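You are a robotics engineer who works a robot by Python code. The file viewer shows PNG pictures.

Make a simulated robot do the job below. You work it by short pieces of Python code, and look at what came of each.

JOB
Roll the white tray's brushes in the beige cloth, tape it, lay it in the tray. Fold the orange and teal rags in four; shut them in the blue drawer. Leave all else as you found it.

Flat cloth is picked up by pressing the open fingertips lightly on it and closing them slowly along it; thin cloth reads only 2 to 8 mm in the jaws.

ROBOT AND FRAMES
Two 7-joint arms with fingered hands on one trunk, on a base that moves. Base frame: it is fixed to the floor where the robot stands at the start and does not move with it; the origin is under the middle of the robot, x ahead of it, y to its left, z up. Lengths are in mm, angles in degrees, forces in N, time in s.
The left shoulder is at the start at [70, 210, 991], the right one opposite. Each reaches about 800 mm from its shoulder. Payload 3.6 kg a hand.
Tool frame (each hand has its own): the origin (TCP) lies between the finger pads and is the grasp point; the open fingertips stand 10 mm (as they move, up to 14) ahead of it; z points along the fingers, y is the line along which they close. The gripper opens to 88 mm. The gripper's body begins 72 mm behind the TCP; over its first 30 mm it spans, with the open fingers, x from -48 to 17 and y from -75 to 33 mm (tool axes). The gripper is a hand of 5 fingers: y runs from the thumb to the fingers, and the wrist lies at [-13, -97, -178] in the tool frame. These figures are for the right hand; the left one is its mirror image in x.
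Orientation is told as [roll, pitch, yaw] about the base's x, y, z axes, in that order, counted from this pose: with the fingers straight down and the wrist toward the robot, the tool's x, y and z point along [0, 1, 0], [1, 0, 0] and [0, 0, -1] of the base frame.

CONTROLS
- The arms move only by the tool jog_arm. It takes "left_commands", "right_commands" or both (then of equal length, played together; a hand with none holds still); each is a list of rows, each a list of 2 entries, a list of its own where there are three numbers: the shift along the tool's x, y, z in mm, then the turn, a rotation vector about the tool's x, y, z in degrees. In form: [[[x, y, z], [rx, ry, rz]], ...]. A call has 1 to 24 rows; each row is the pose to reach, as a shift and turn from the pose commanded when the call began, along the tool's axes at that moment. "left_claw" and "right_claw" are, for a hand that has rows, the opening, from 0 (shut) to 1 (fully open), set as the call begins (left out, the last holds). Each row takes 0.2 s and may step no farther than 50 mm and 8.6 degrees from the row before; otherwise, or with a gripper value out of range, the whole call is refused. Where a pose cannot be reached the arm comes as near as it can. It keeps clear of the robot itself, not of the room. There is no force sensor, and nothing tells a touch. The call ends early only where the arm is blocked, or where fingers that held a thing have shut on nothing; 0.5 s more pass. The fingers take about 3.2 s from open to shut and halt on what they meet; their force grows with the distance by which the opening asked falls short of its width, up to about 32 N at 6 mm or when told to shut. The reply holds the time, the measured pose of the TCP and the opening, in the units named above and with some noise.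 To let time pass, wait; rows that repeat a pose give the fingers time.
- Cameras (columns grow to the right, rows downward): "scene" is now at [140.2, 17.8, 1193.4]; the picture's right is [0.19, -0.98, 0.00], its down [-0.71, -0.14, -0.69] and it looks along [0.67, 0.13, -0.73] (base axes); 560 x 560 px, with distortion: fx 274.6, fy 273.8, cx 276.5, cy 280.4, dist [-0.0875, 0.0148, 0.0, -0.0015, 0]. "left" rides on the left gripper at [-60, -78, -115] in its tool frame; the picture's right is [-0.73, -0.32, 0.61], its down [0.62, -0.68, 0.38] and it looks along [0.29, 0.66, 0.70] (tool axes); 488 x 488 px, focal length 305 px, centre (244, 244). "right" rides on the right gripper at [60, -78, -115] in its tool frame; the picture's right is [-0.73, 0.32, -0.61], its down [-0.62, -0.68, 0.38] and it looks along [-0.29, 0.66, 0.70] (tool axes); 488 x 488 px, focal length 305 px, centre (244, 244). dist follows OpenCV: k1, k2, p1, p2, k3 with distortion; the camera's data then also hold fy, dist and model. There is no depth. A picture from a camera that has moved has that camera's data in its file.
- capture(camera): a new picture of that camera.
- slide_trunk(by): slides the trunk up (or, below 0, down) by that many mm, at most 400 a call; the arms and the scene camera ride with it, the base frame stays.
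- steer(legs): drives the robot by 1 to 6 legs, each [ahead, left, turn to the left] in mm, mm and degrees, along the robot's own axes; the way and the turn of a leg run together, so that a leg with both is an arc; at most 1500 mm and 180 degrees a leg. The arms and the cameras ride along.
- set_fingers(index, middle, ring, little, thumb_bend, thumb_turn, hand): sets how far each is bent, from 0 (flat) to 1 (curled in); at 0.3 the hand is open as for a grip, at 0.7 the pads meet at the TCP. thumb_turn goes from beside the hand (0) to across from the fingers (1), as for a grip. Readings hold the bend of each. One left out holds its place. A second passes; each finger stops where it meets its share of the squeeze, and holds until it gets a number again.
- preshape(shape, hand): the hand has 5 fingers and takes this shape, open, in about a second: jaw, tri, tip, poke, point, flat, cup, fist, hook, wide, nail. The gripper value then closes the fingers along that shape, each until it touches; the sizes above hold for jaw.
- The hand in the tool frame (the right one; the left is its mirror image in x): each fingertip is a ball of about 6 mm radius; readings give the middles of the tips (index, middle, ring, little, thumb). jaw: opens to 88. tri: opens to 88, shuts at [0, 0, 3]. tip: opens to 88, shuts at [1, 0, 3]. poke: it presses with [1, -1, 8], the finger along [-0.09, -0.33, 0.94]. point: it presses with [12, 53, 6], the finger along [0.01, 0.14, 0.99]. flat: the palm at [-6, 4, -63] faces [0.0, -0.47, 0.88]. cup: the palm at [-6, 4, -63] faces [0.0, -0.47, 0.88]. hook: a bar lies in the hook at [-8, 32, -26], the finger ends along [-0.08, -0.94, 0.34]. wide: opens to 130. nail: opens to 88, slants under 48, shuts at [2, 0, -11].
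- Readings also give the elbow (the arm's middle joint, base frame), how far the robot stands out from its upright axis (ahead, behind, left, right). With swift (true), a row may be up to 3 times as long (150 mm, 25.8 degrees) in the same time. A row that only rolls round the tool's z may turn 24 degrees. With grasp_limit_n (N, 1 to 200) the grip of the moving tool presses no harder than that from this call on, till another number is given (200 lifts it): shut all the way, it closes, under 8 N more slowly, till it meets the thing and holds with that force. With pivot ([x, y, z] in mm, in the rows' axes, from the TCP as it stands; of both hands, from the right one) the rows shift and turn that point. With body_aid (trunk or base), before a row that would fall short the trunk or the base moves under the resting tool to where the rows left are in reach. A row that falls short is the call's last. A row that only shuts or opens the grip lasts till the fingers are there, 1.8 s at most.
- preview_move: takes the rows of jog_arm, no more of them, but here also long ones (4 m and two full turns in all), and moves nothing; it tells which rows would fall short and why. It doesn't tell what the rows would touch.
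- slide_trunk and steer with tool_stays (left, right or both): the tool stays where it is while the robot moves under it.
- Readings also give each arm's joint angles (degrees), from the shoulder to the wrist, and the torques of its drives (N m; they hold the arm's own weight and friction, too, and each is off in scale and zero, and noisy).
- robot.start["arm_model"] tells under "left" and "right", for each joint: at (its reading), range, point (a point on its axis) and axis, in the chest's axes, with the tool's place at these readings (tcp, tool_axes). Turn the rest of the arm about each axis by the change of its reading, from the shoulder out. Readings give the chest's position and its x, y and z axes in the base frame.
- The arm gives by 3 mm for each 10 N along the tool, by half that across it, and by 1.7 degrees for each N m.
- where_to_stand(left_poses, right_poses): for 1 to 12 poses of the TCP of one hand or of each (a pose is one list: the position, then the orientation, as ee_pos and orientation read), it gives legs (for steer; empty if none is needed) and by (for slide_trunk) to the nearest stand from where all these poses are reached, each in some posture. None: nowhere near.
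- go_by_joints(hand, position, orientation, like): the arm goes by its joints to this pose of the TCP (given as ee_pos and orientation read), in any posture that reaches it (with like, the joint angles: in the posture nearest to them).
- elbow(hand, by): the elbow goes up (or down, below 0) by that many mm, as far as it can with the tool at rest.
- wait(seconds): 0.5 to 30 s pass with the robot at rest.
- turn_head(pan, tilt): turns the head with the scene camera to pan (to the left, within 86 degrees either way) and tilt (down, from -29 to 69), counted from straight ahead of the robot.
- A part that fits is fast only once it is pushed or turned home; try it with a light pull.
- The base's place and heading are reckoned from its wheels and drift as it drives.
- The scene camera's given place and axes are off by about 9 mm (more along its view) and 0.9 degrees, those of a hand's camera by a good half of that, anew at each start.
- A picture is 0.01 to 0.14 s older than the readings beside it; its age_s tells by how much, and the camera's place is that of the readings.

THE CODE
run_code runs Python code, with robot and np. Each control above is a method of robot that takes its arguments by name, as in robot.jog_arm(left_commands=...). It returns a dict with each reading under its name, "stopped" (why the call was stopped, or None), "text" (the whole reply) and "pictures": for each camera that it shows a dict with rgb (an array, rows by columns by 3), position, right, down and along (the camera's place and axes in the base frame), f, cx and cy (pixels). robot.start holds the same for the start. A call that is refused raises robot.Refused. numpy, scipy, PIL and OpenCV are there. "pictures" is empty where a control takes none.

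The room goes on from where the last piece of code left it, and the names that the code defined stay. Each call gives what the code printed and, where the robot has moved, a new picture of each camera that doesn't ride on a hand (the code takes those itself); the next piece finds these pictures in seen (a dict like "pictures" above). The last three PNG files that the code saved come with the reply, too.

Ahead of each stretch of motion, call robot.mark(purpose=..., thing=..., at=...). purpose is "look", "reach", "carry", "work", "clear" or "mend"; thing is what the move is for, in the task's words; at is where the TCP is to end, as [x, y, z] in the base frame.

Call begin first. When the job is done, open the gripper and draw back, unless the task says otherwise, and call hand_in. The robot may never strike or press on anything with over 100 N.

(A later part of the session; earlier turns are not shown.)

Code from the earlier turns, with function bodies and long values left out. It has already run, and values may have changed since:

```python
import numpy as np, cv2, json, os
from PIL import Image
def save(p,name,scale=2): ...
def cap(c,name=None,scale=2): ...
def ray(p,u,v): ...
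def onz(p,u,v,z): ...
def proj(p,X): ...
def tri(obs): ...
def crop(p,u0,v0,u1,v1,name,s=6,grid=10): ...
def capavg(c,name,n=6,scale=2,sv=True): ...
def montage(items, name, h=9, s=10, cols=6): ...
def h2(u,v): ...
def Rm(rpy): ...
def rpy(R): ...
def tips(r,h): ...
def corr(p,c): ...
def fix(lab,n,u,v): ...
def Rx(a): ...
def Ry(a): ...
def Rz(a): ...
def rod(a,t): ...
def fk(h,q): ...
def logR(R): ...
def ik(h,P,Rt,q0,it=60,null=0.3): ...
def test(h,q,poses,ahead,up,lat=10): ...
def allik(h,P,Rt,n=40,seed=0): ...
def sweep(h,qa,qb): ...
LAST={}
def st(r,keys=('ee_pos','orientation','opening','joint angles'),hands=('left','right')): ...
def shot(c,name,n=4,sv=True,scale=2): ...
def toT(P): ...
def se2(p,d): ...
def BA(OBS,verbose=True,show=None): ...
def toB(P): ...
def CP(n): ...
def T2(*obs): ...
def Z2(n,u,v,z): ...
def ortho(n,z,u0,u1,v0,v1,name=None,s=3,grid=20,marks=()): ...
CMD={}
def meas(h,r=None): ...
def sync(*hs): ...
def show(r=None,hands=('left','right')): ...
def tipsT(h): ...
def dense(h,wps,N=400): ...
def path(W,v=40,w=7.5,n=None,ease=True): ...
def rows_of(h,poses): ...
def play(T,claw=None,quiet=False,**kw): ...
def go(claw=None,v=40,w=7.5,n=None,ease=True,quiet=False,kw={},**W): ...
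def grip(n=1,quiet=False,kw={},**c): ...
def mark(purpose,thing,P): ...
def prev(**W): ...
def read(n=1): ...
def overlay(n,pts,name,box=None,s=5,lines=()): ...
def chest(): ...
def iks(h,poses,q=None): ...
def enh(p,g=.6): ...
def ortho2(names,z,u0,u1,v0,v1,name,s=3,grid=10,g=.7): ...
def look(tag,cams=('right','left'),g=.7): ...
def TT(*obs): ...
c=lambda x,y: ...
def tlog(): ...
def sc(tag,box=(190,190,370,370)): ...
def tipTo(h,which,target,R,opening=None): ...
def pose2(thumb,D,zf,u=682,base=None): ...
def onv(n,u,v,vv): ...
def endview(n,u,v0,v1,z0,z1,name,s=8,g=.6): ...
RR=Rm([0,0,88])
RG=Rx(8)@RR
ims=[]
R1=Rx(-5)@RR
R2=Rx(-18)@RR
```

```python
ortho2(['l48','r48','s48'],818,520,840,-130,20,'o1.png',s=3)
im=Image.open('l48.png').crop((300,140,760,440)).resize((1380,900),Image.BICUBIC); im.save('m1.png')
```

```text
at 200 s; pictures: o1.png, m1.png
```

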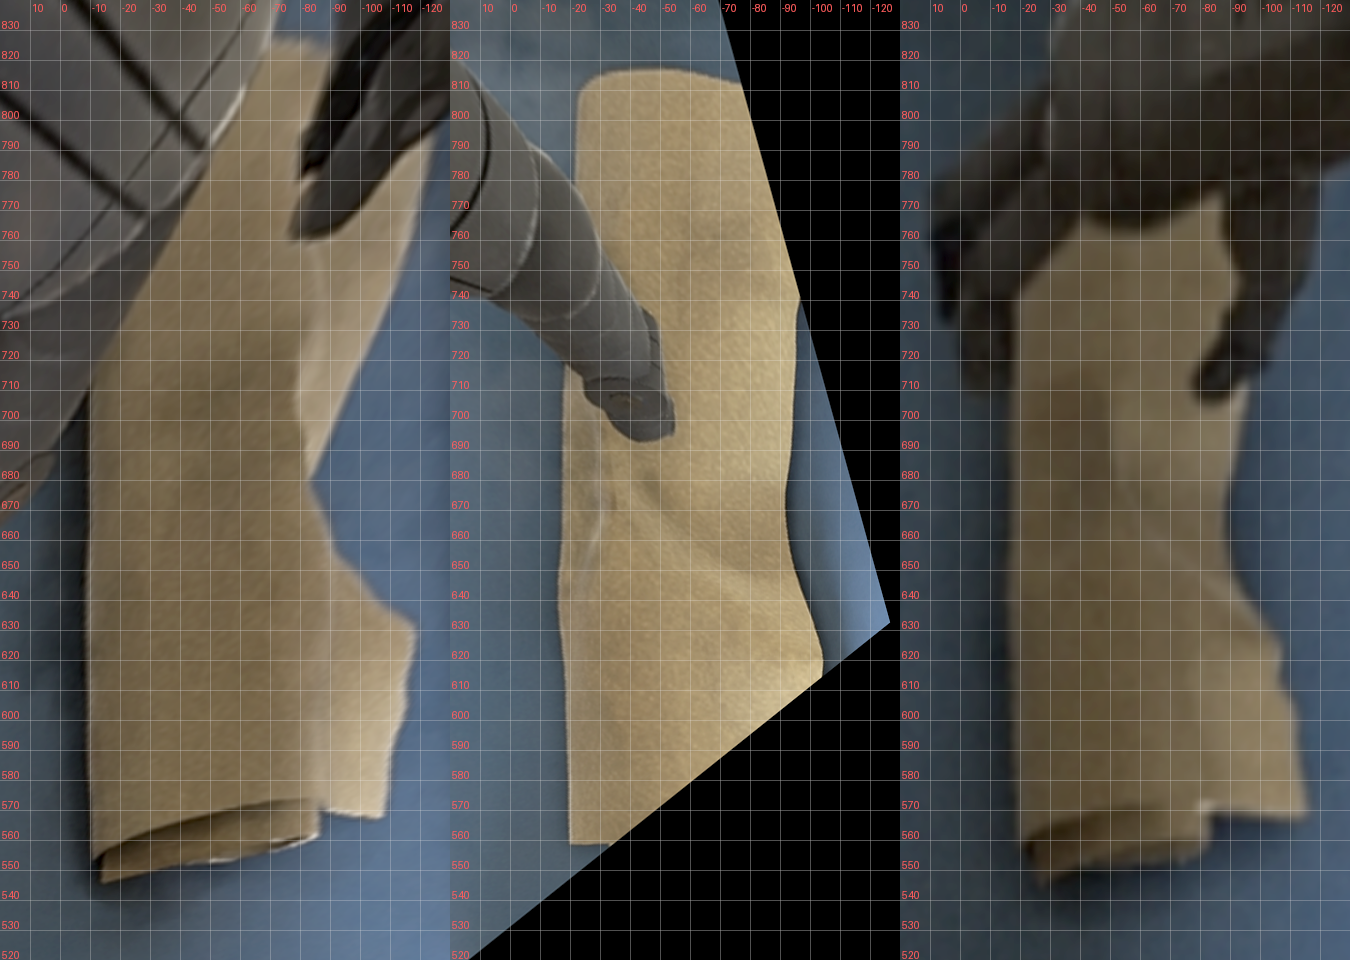

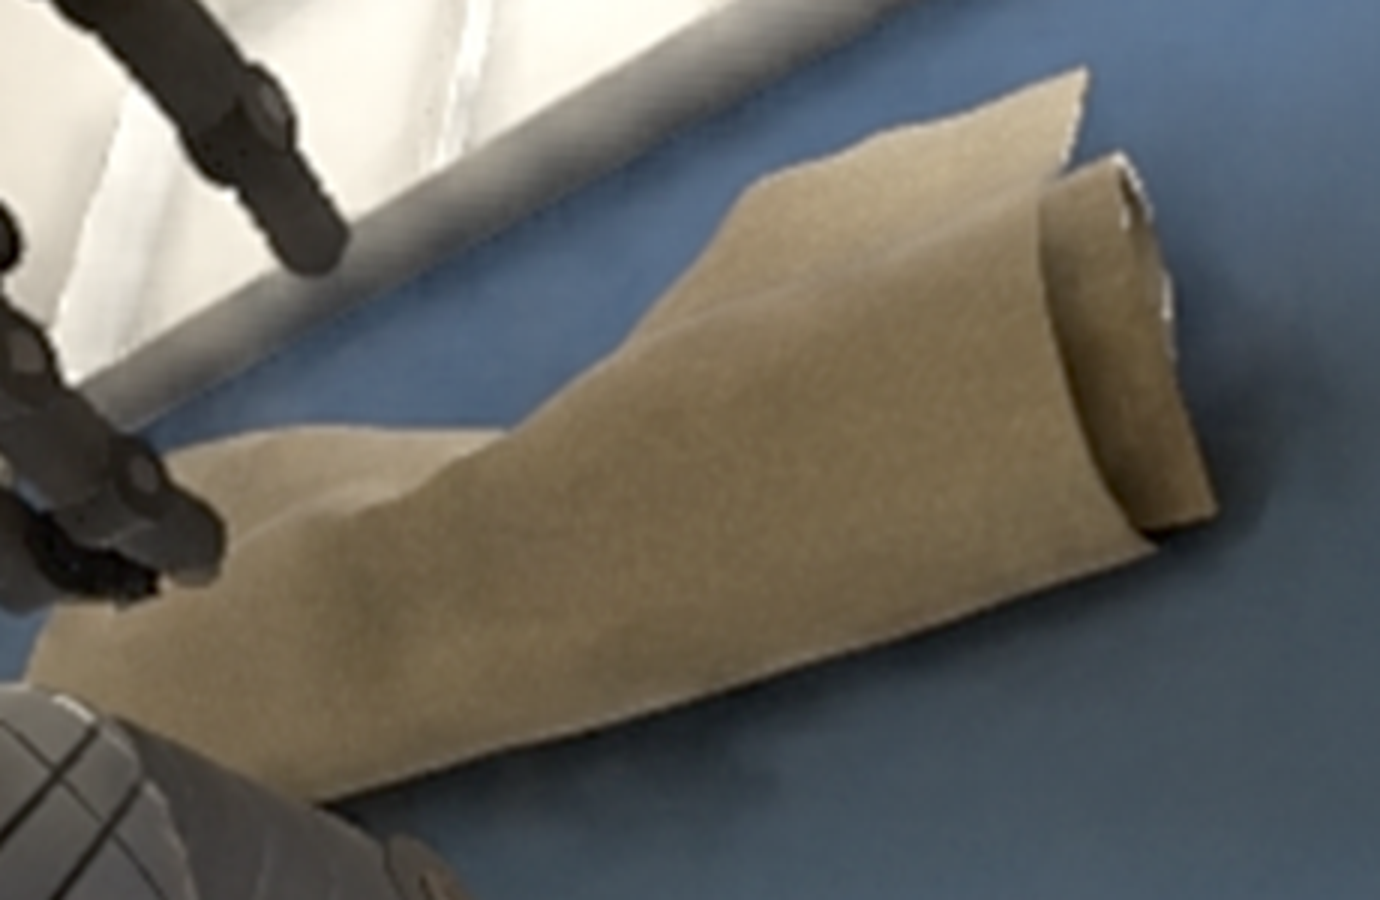

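```python
RL=Rm([0,0,-90]); RRr=Rm([0,0,90])
LG=Rx(8)@RL; RG=Rx(8)@RRr
AL=tipTo('left',-1,(612,-46,818.5),LG,40); AR=tipTo('right',1,(738,-49,818.5),RG,40); print(AL,AR)
iks('left',[(AL+[0,0,35],LG),(AL,LG),((612,-70,872),LG),((612,-35,833),Rx(-18)@RL)])
iks('right',[(AR+[0,0,35],RG),(AR,RG),((738,-70,872),RG),((738,-35,833),Rx(-18)@RRr)])
```

```text
[612.  -72.2 817.9] [738.  -75.2 817.9]
   left [612.  -72.2 852.9] q [ 79.  18. -96. 105.  78. -55.  -2.] err 0.0 0.0 elbow [ 587.  287. 1078.] wrist [ 625.   -1. 1042.]
   left [612.  -72.2 817.9] q [ 72.  18. -95. 102.  74. -55.  -4.] err 0.0 0.0 elbow [ 579.  285. 1048.] wrist [ 625.   -1. 1007.]
   left [612 -70 872] q [ 82.  18. -96. 106.  81. -55.  -2.] err 0.0 0.0 elbow [ 589.  290. 1095.] wrist [ 625.    1. 1062.]
   left [612 -35 833] q [ 50.  36. -74. 111.  82. -42. -31.] err 0.0 0.0 elbow [500. 377. 977.] wrist [625. 112. 972.]
   right [738.  -75.2 852.9] q [ 64.  41. -73.  87. 107. -59. -57.] err 0.0 0.0 elbow [ 523. -379. 1036.] wrist [ 751. -196. 1016.]
   right [738.  -75.2 817.9] q [ 59.  39. -72.  84. 105. -58. -60.] err 0.0 0.0 elbow [ 519. -371. 1016.] wrist [ 751. -196.  981.]
   right [738 -70 872] q [ 66.  41. -74.  89. 107. -59. -54.] err 0.0 0.0 elbow [ 527. -380. 1046.] wrist [ 751. -191. 1035.]
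   right [738 -35 833] q [ 81.  25. -97.  83.  94. -62. -34.] err 0.0 0.0 elbow [ 581. -303. 1094.] wrist [ 751.  -72. 1032.]
at 200 s; pictures: none, as the robot has not moved
```

```python
mark('reach','beige cloth roll',AR)
go(left=[((598,10,888),Rx(3)@Rm([0,0,-78])),(AL+[0,4,40],LG),(AL,LG)],right=[((715,-60,880),RG),(AR+[0,1,38],RG),(AR,RG)],claw={'left':40,'right':40},n=15)
look('49',('left','right'))
BL=tipTo('left',-1,(612,-50,819),LG,2); BR=tipTo('right',1,(738,-53,819),RG,2)
mark('work','beige cloth roll',BR)
go(left=[(BL,LG)],right=[(BR,RG)],claw={'left':0,'right':0},n=8,ease=False,kw=dict(grasp_limit_n=12))
print(tipsT('left')[[0,1,4]]); print(tipsT('right')[[0,1,4]])
look('50',('left','right'))
sc('50',(220,190,400,370))
```

```text
t 203.3 stopped None
  left [611.8 -73.  820.7] [  0.1   8.2 -89.9] open 40.1 err [-0.2 -0.8  2.8] q [  81   16 -104  103   78  -48   -1]
  right [737.7 -76.1 818.5] [-0.  -8.3 89.8] open 40.0 err [-0.3 -0.9  0.6] q [ 66  40 -83  85 112 -52 -62]
t 206.4 stopped None
  left [612.8 -57.6 822.1] [  0.1   7.9 -90. ] open 0.0 err [ 0.8 -0.2  1.1] q [  81   19 -104  106   78  -48   -2]
  right [738.3 -59.9 820.4] [ 0.1 -8.1 89.8] open 0.0 err [ 0.3  0.4 -0.6] q [ 67  39 -83  85 111 -51 -60]
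[[604.8 -57.  819.3]
 [619.3 -54.6 819.4]
 [611.9 -56.2 820.5]]
[[730.1 -59.7 817.5]
 [746.7 -61.6 817.7]
 [737.7 -57.7 819.5]]
at 207 s; pictures: scene, l50.png, r50.png, c1.png
```

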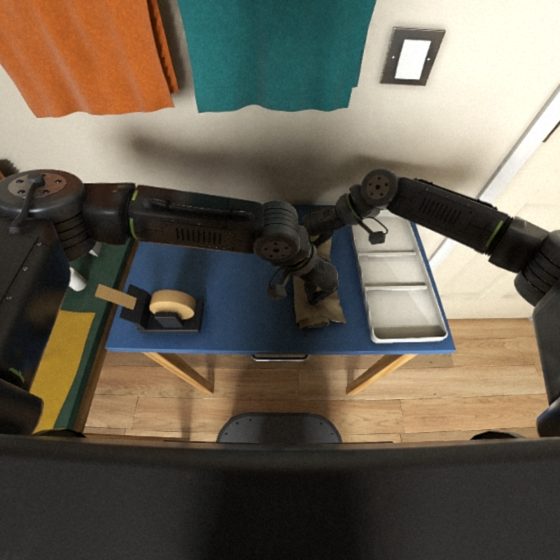

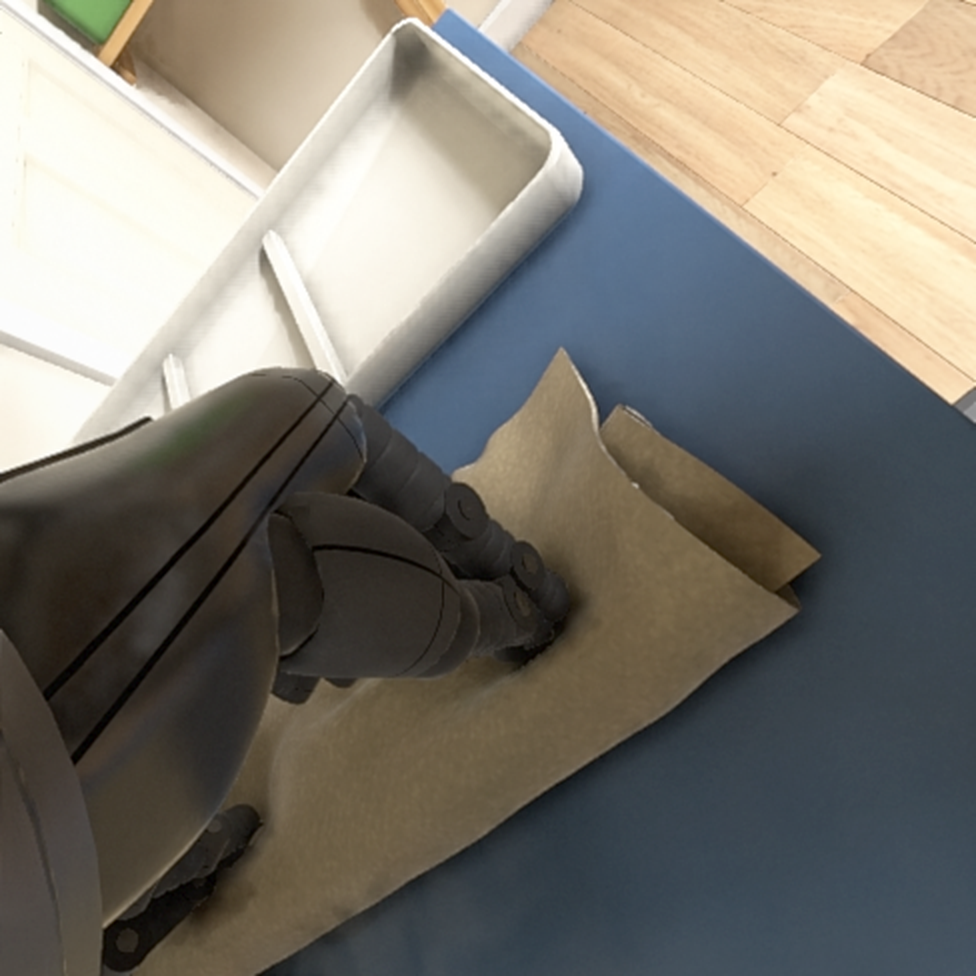

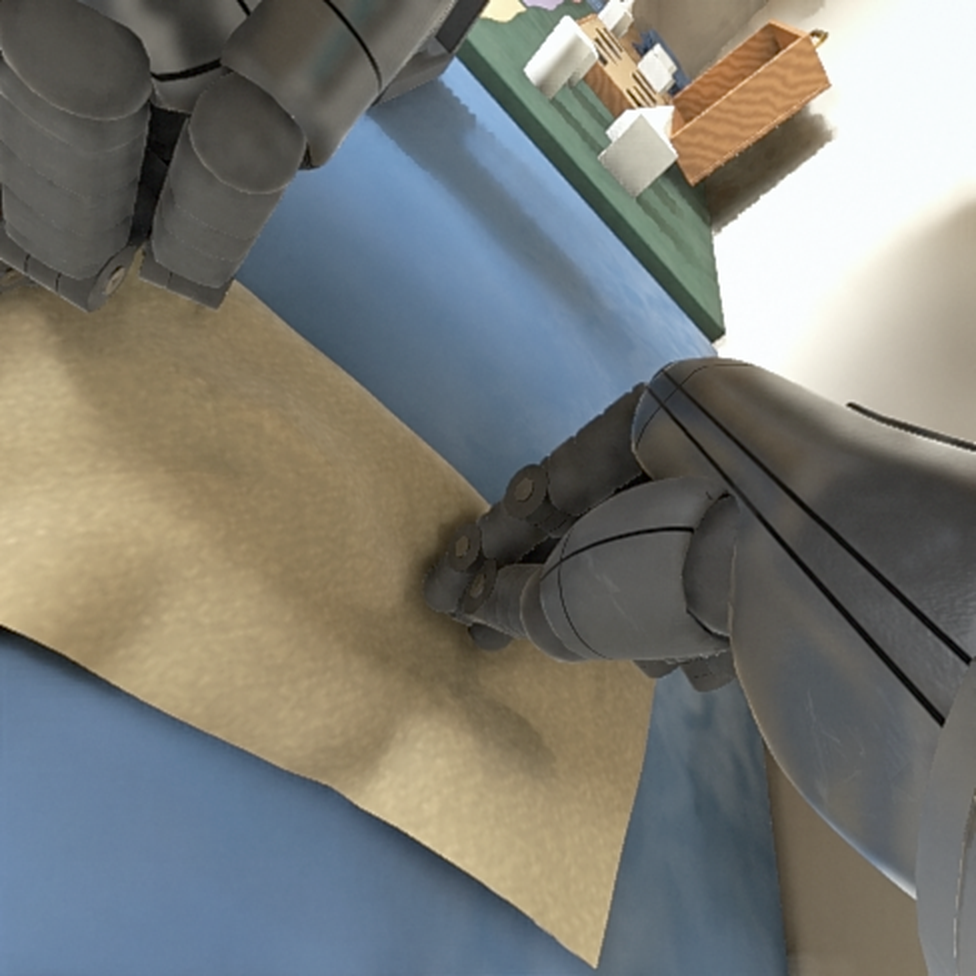

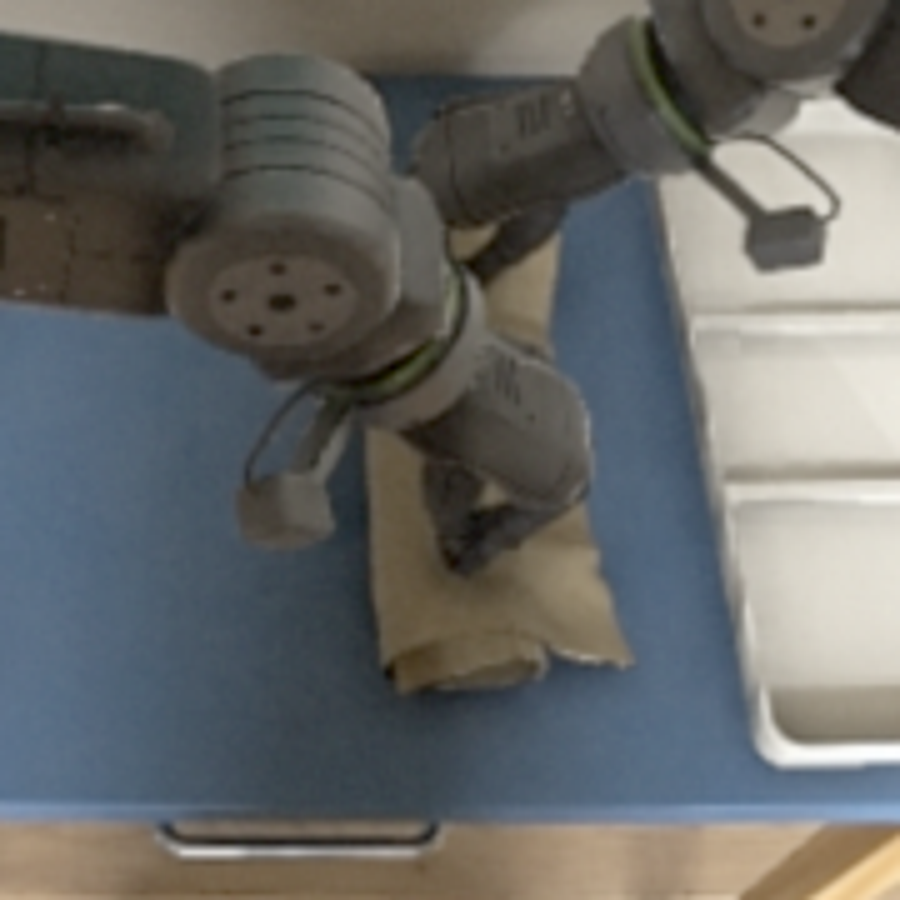

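```python
a=np.array(Image.open('l49.png')); b=np.array(Image.open('r49.png'))
Image.fromarray(np.hstack([a,b])).save('m1.png')
ortho2(['l50','r50','s50'],815,520,840,-130,20,'o1.png',s=3)
```

```text
at 207 s; pictures: m1.png, o1.png
```

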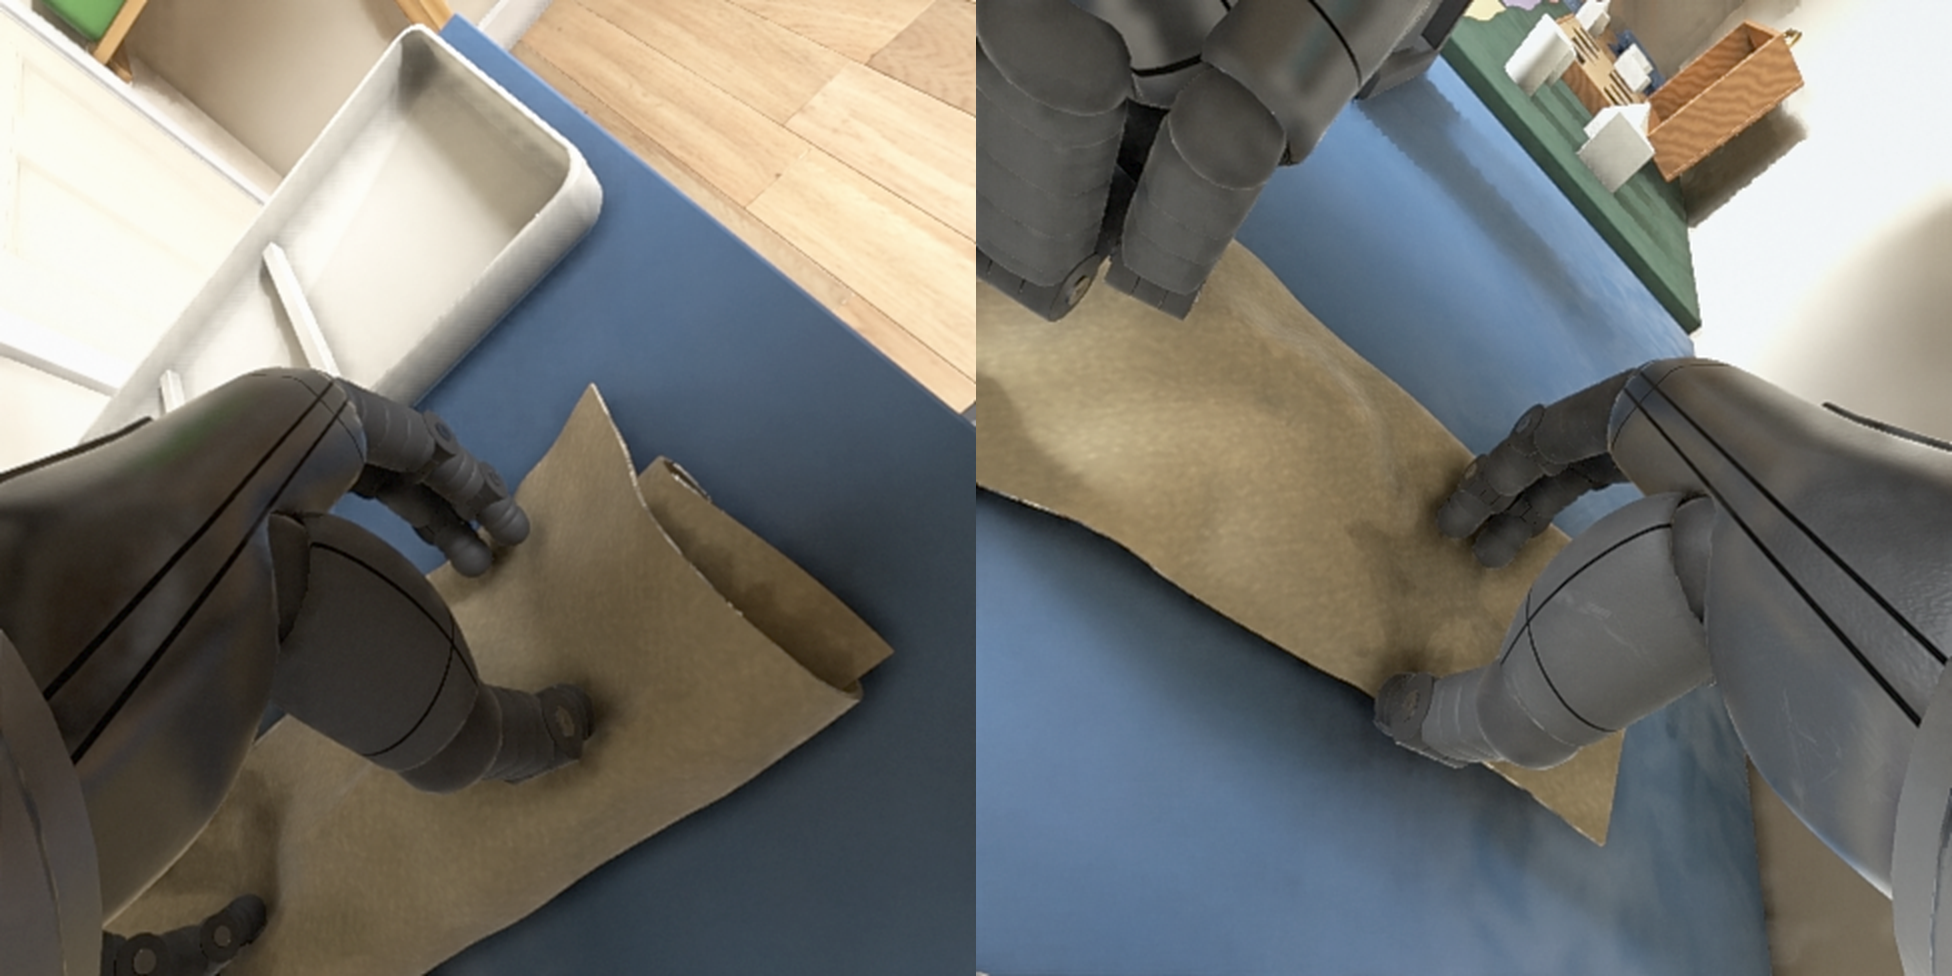

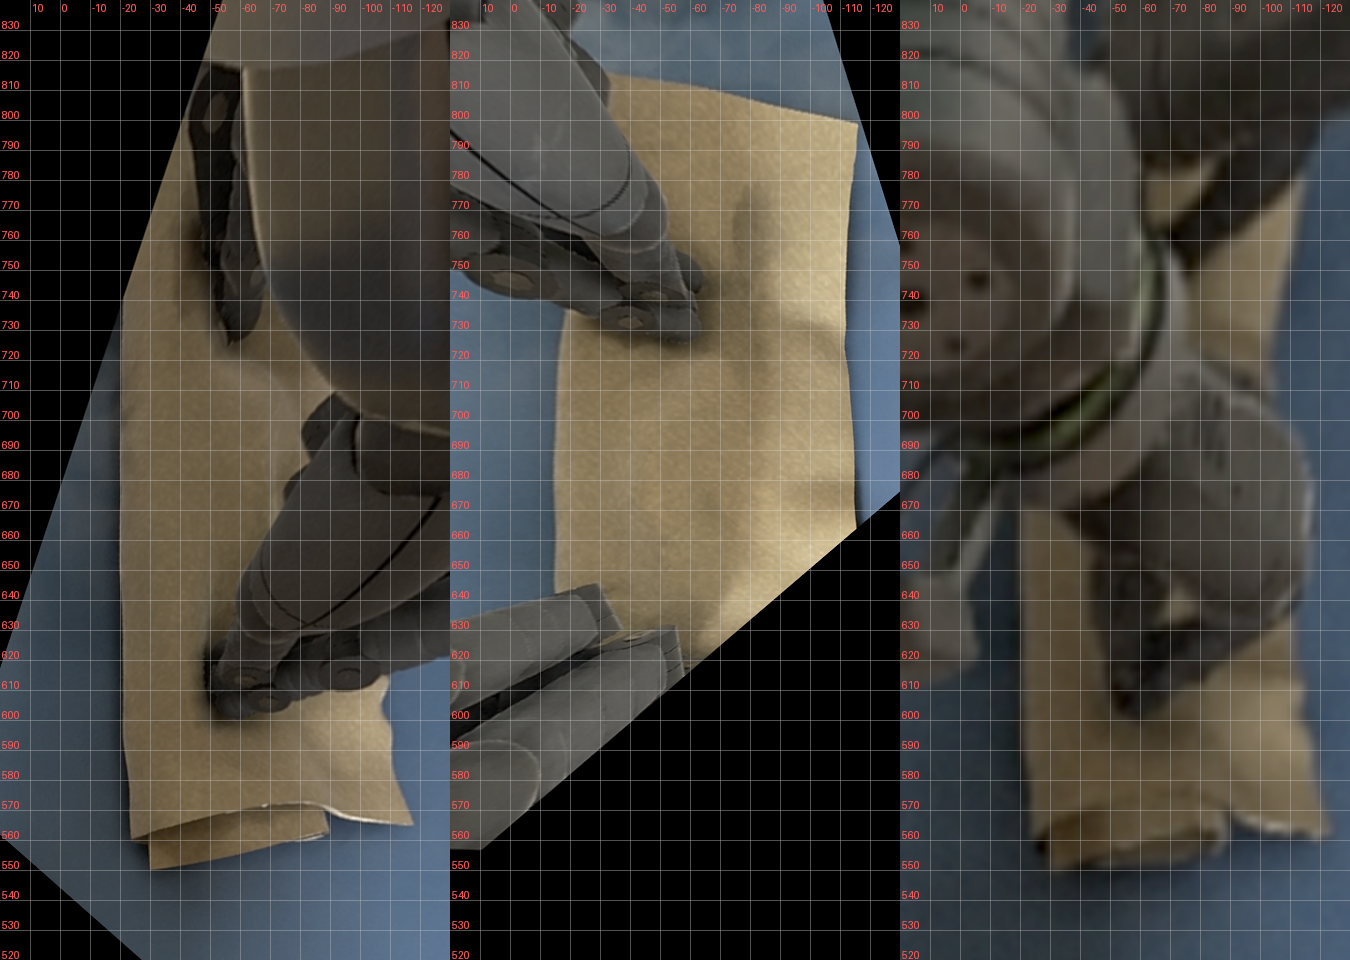

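```python
pl=CMD['left'][0].copy(); pr=CMD['right'][0].copy()
mark('carry','beige cloth roll',pr+[0,40,-2])
go(left=[(pl+[0,3,-1],LG),(pl+[0,20,-1],LG),(pl+[0,40,-1],LG)],right=[(pr+[0,3,-2.5],RG),(pr+[0,20,-2.5],RG),(pr+[0,40,-2.5],RG)],n=6)
iks('left',[((574,335,945),Rx(-38)@RL),((574,316,916),Rx(-38)@RL)])
print(LAST['left_elbow'] if 'left_elbow' in LAST else list(LAST.keys()))
look('51',('left','right'))
sc('51',(80,230,260,410))
```

```text
t 208.2 stopped None
  left [612.  -18.  821.5] [  0.1   7.8 -90. ] open 0.0 err [ 0.  -0.6  1.5] q [  81   27 -104  110   78  -47   -5]
  right [737.8 -20.7 819. ] [ 0.1 -8.1 89.8] open 0.0 err [-0.2 -0.4  0.5] q [ 68  34 -86  84 109 -48 -55]
   left [574 335 945] q [ 124.   92. -144.   98.  164.  -79. -107.] err 0.3 0.1 elbow [ 311.  525. 1125.] wrist [ 586.  521. 1026.]
   left [574 316 916] q [  -2.   86.  -21.   99.  162.  -75. -109.] err 0.0 0.0 elbow [ 318.  524. 1110.] wrist [587. 502. 996.]
[494.0, 443.0, 1089.0]
at 208 s; pictures: scene, l51.png, r51.png, c1.png
```

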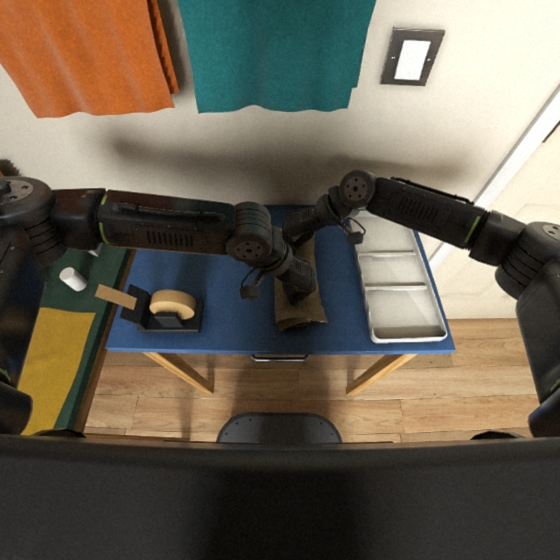

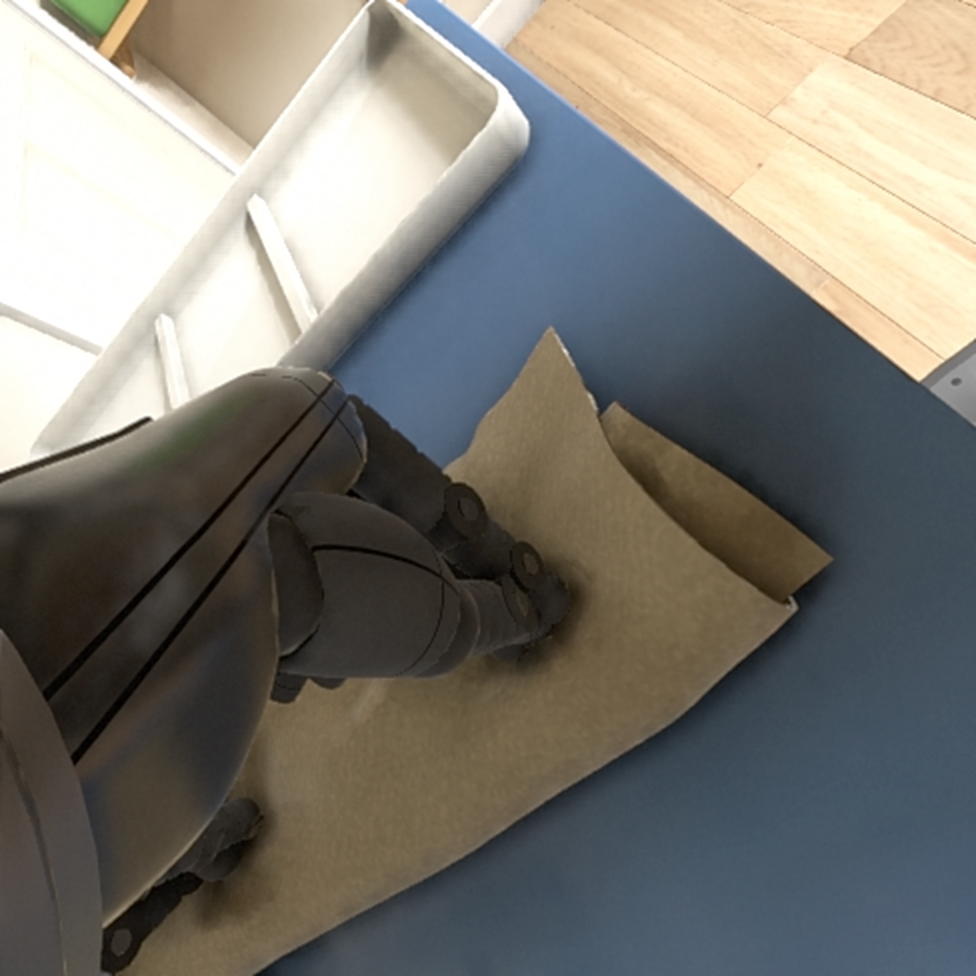

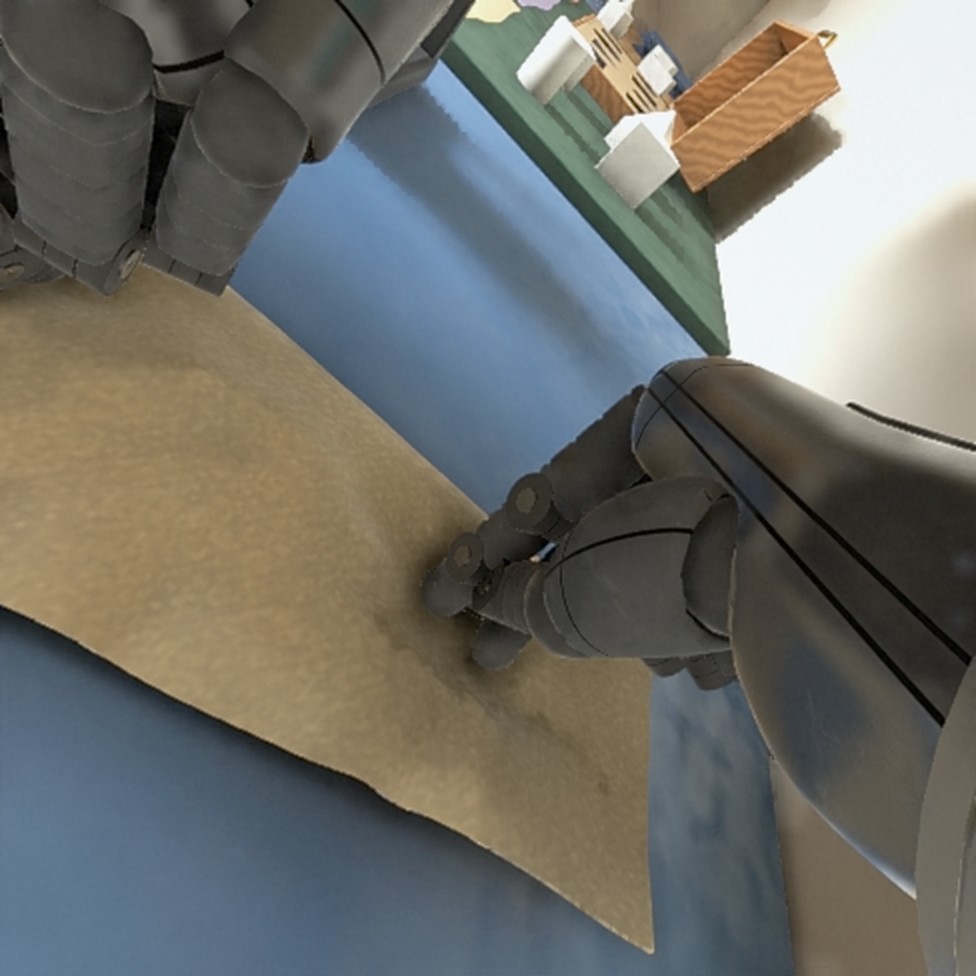

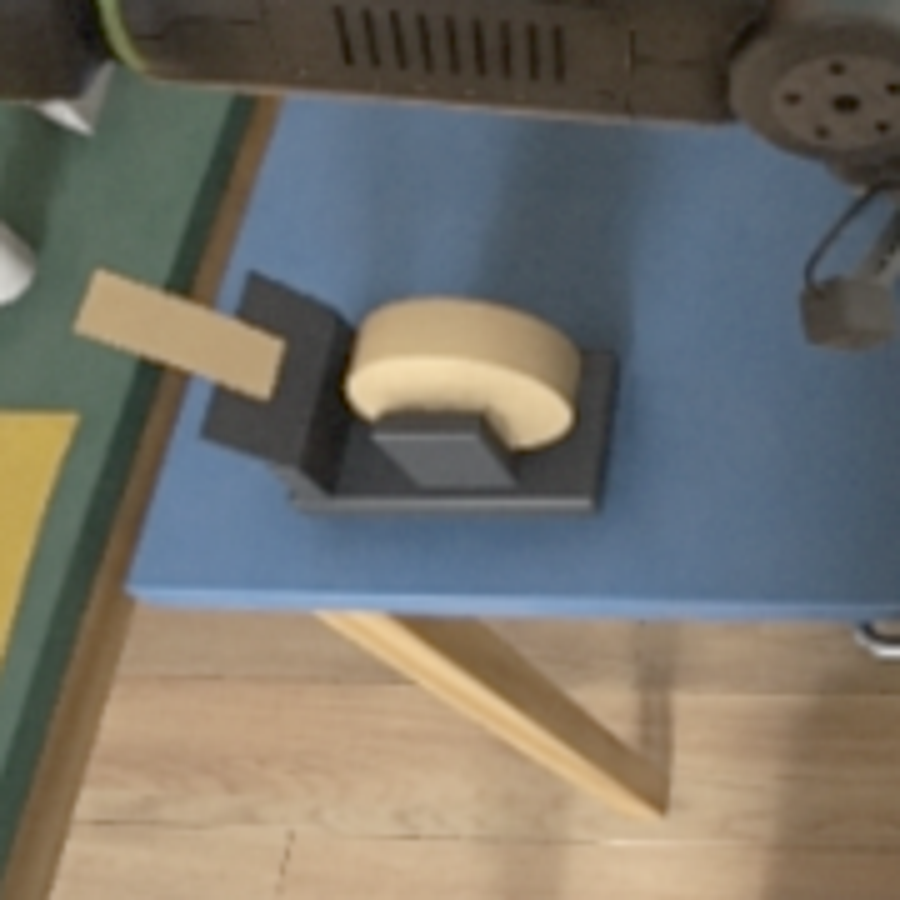

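```python
am=robot.start['arm_model']['left']
print([j['range'] for j in am['joints']] if 'joints' in am else am)
tipc=np.array([573.9,322.2,923.6]); rootc=np.array([574.3,279,868]); d=(rootc-tipc)/np.linalg.norm(rootc-tipc); print(d)
G=tipc+d*6
for tilt in(-38,-28):
  for ry in(0,-20,-35,20,35):
    R=Rx(tilt)@RL@Ry(ry)
    print(tilt,ry,R[:,2].round(2),end=''); iks('left',[(G,R)],q=np.array([60,60,-80,105,110,-60,-60.]))
```

```text
{'at': [-15.94, 120.16, 26.18, 118.88, 92.0, -55.08, 48.31], 'range': [[-66.0, 170.0], [-23.0, 147.0], [-147.0, 147.0], [2.0, 144.0], [-164.0, 164.0], [-81.0, 81.0], [-172.0, 172.0]], 'point': [[67.5, 141.9, 0.4], [67.5, 209.9, 0.4], [80.1, 289.4, 44.9], [137.6, 468.6, 152.4], [227.5, 430.5, 154.7], [382.2, 309.4, 129.7], [415.4, 309.4, 85.9]], 'axis': [[0.0, -1.0, -0.0004], [0.9622, 0.0001, -0.2722], [-0.1367, -0.8644, -0.4838], [0.2134, 0.4513, -0.8665], [-0.781, 0.6117, 0.1262], [-0.594, -0.6651, -0.4525], [-0.6052, -0.0011, 0.7961]], 'slides': [False, False, False, False, False, False, False], 'tcp': [479.8, 297.0, -47.7], 'tool_axes': [[-0.0007, 1.0, 0.0008], [1.0, 0.0007, 0.0042], [0.0042, 0.0008, -1.0]]}
[ 0.  -0.6 -0.8]
-38 0 [ 0.  -0.6 -0.8]   left [573.9 318.5 918.9] q [-14.  73.   4.  99. 148. -81. -96.] err 0.0 0.0 elbow [ 298.  513. 1050.] wrist [586. 504. 999.]
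-38 -20 [-0.3 -0.6 -0.7]   left [573.9 318.5 918.9] q [  94.   80. -120.   94.  164.  -81. -100.] err 12.1 5.9 elbow [ 368.  517. 1131.] wrist [ 627.  483. 1000.]
-38 -35 [-0.6 -0.5 -0.7]   left [573.9 318.5 918.9] q [ 102.   75. -132.   95.  164.  -81.  -94.] err 28.9 13.8 elbow [ 393.  509. 1143.] wrist [642. 458. 998.]
-38 20 [ 0.3 -0.6 -0.7]   left [573.9 318.5 918.9] q [ 111.  103. -135.  109.  164.  -61. -123.] err 0.0 0.0 elbow [ 255.  522. 1105.] wrist [525. 500. 994.]
-38 35 [ 0.6 -0.5 -0.7]   left [573.9 318.5 918.9] q [ 136.  127. -145.  116.  141.  -61. -114.] err 0.0 0.0 elbow [ 191.  472. 1000.] wrist [482. 489. 980.]
-28 0 [ 0.  -0.5 -0.9]   left [573.9 318.5 918.9] q [  45.   91.  -66.  104.  155.  -69. -104.] err 0.0 0.0 elbow [ 315.  525. 1134.] wrist [ 586.  488. 1030.]
-28 -20 [-0.3 -0.4 -0.8]   left [573.9 318.5 918.9] q [ 116.   75. -144.   93.  164.  -81. -100.] err 2.2 1.1 elbow [ 389.  510. 1161.] wrist [ 643.  478. 1019.]
-28 -35 [-0.6 -0.4 -0.7]   left [573.9 318.5 918.9] q [ 115.   70. -146.   94.  164.  -81.  -92.] err 19.0 9.2 elbow [ 412.  500. 1170.] wrist [ 656.  453. 1014.]
-28 20 [ 0.3 -0.4 -0.8]   left [573.9 318.5 918.9] q [  94.  102. -116.  115.  156.  -55. -117.] err 0.0 0.0 elbow [ 253.  523. 1125.] wrist [ 525.  485. 1025.]
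-28 35 [ 0.6 -0.4 -0.7]   left [573.9 318.5 918.9] q [ 123.  119. -137.  121.  142.  -52. -117.] err 0.0 0.0 elbow [ 194.  496. 1053.] wrist [ 482.  476. 1008.]
at 208 s; pictures: none, as the robot has not moved
```

```python
RT=Rx(-30)@RL@Ry(15)
pre=G-RT[:,2]*32
r=prev(left=[((612,-10,880),LG),((600,150,975),Rx(-10)@RL),(pre,RT),(G,RT)])
print(pre)
```

```text
[565.7 334.  945.6]
at 208 s; pictures: scene
```

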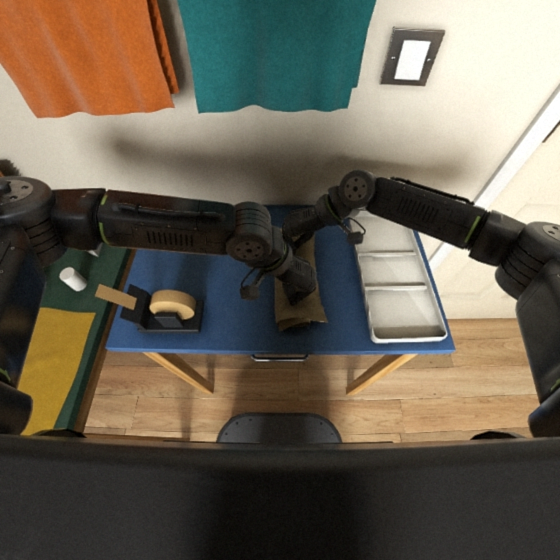

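```python
print(r)
for t in(45,60,75):
    iks('left',[((620,20,960),Rx(-t)@RL@Ry(15))]); iks('right',[((620,-40,960),Rx(t)@RRr)])
```

```text
every row is in reach
left fingertips at the last pose, as now bent (base frame): [[491.0, 425.0, 914.0], [504.0, 432.0, 917.0], [496.0, 462.0, 967.0], [504.0, 467.0, 973.0], [497.0, 428.0, 917.0]]
   left [620  20 960] q [ 25.  48. -40. 127. 101. -32. -55.] err 0.0 0.0 elbow [405. 432. 950.] wrist [ 586.  212. 1015.]
   right [620 -40 960] q [ 22.  43. -28. 117. 116. -56. -59.] err 0.0 0.0 elbow [ 407. -400.  932.] wrist [ 633. -234. 1017.]
   left [620  20 960] q [  4.  26. -18. 122. 107. -48. -71.] err 0.0 0.0 elbow [342. 347. 865.] wrist [586. 220. 963.]
   right [620 -40 960] q [ 12.  32. -17. 112. 123. -62. -71.] err 0.0 0.0 elbow [ 375. -356.  886.] wrist [ 633. -242.  965.]
   left [620  20 960] q [ -2.  14. -11. 115. 119. -56. -85.] err 0.0 0.0 elbow [312. 288. 841.] wrist [586. 214. 912.]
   right [620 -40 960] q [  6.  22. -12. 105. 132. -68. -81.] err 0.0 0.0 elbow [ 355. -312.  858.] wrist [ 633. -237.  912.]
at 208 s; pictures: none, as the robot has not moved
```

```python
mark('reach','tape strip',G)
RH=Rx(45)@RRr
go(left=[((612,-14,865),LG),((602,120,965),Rx(-8)@RL),((575,285,990),Rx(-24)@RL@Ry(10)),(pre,RT)],
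   right=[((736,-22,860),RG),((705,-50,895),Rx(18)@RRr),((670,-85,915),Rx(32)@RRr),((650,-105,925),RH)],claw={'left':32,'right':32},n=20)
look('52',('left','right'))
sc('52',(40,200,220,380))
```

```text
t 213.3 stopped None
  left [565.7 334.  945.8] [ 14.9 -29.9 -89.9] open 30.1 err [0.1 0.  0.2] q [  79  102  -98  112  160  -62 -114]
  right [ 649.8 -104.5  924.6] [ -0.4 -45.   90.1] open 32.8 err [-0.2  0.5 -0.4] q [ 40  61 -56 105 150 -51 -90]
at 213 s; pictures: scene, l52.png, r52.png, c1.png
```

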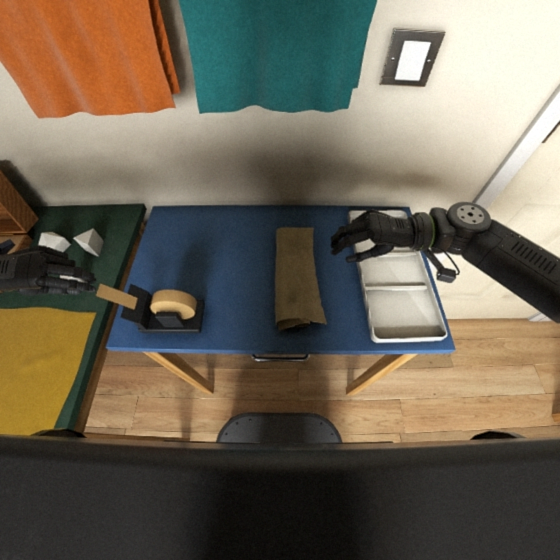

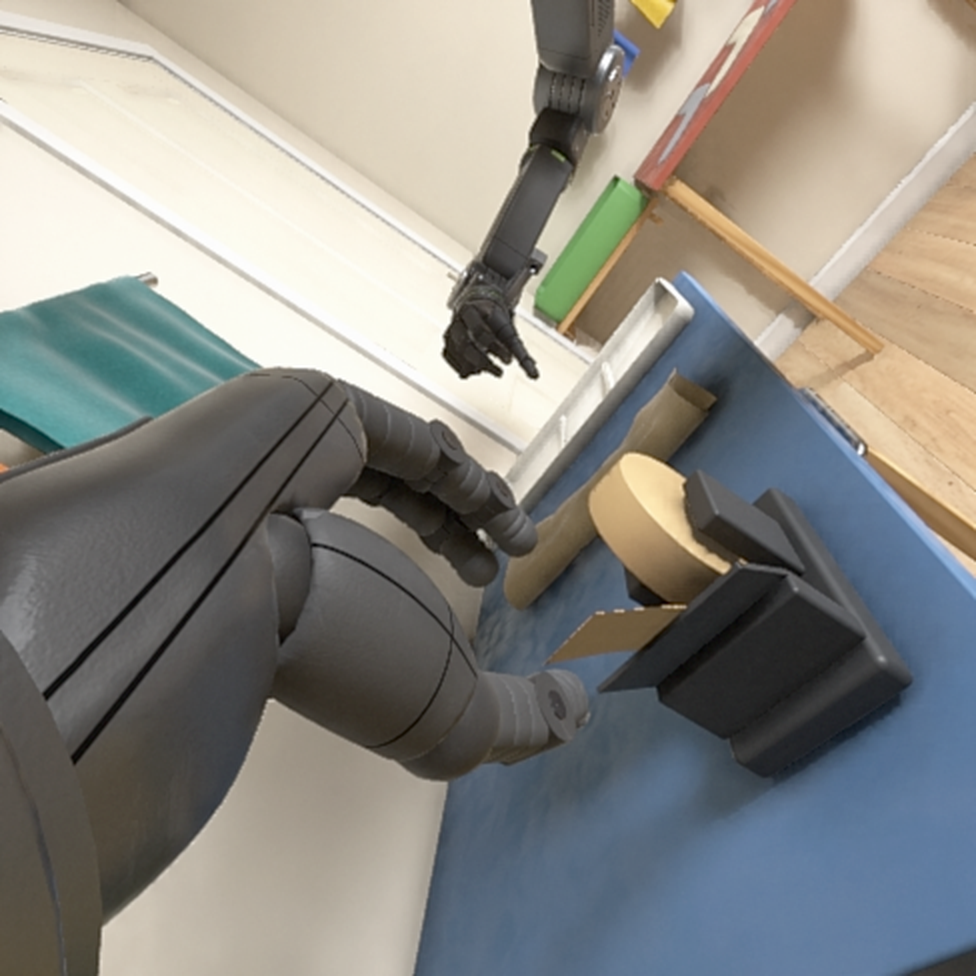

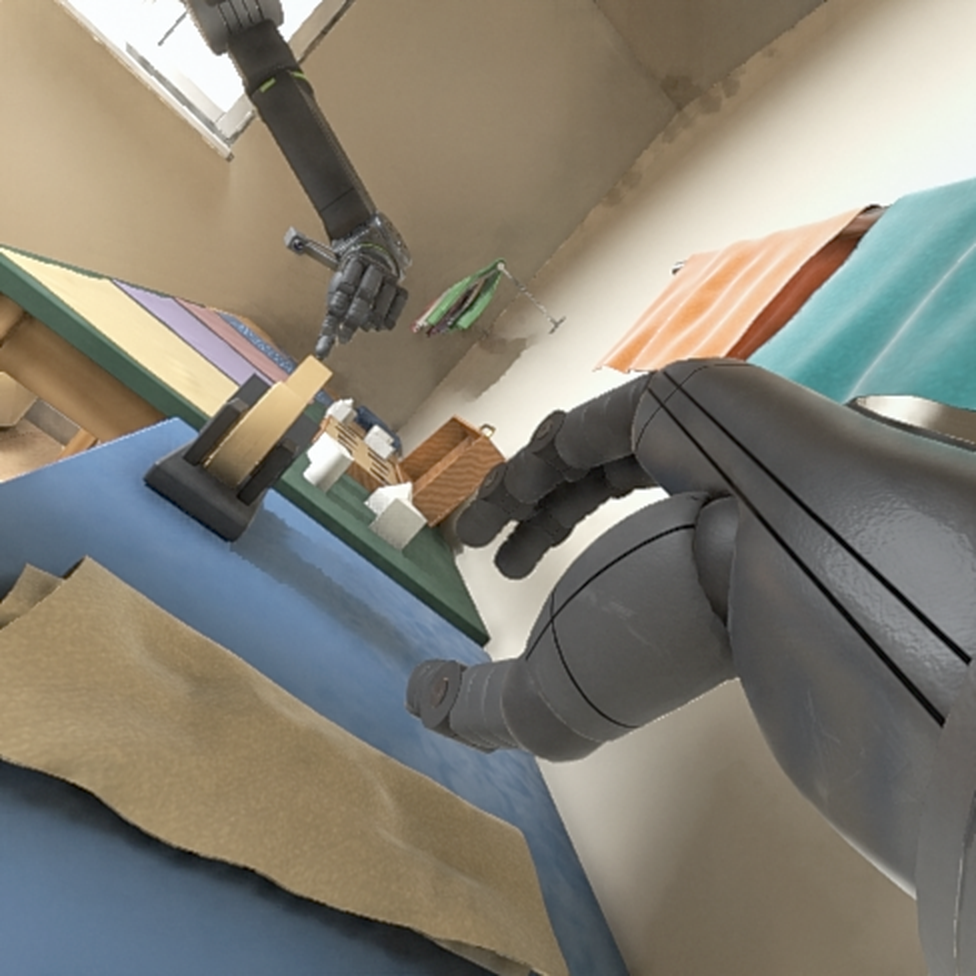

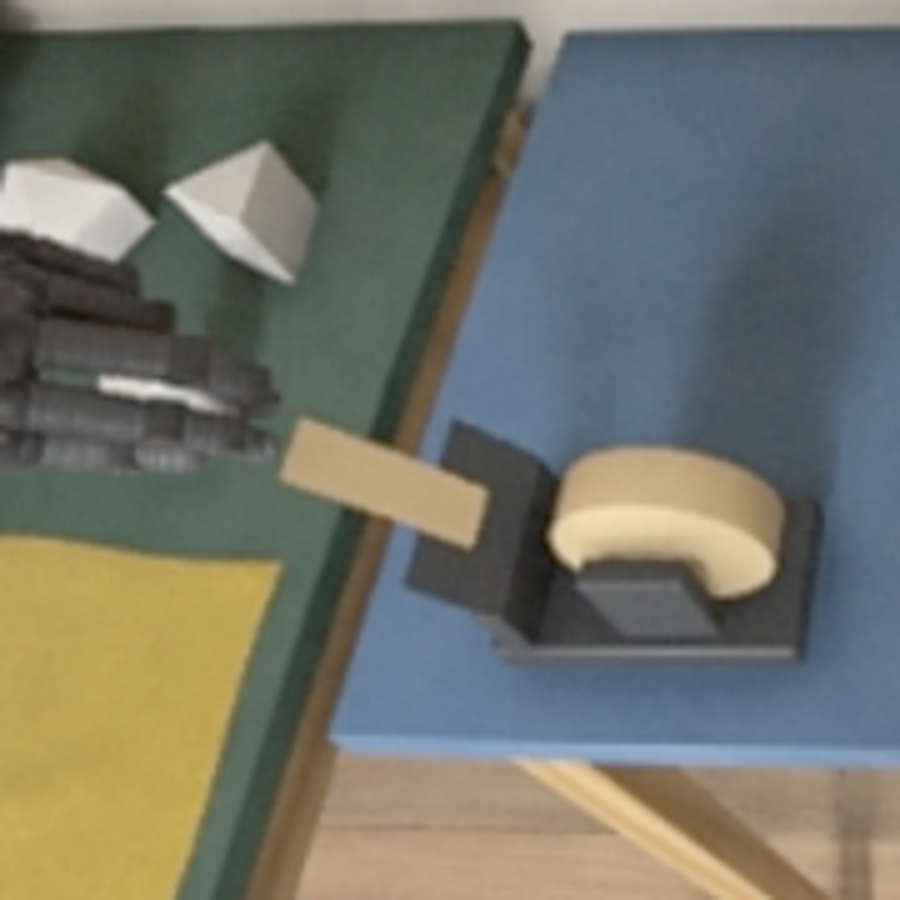

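```python
print(T2(('l52',596,612),('r52',311,355),('s52',192,592)))
print(T2(('l52',547,663),('r52',333,372),('s52',200.8,567.2)))
Image.open('l52.png').crop((480,540,760,740)).resize((1120,800),Image.BICUBIC).save('m1.png')
print(tipsT('left'))
```

```text
(array([561.8, 321. , 923.3]), [0.4, 1.4, 1.2])
(array([585.3, 321.4, 923.8]), [1.3, 1.8, 0.8])
[[559.3 312.1 950.7]
 [574.4 313.7 955.6]
 [574.2 364.7 986.9]
 [582.7 368.8 992.9]
 [566.1 352.8 933.1]]
at 213 s; pictures: m1.png
```

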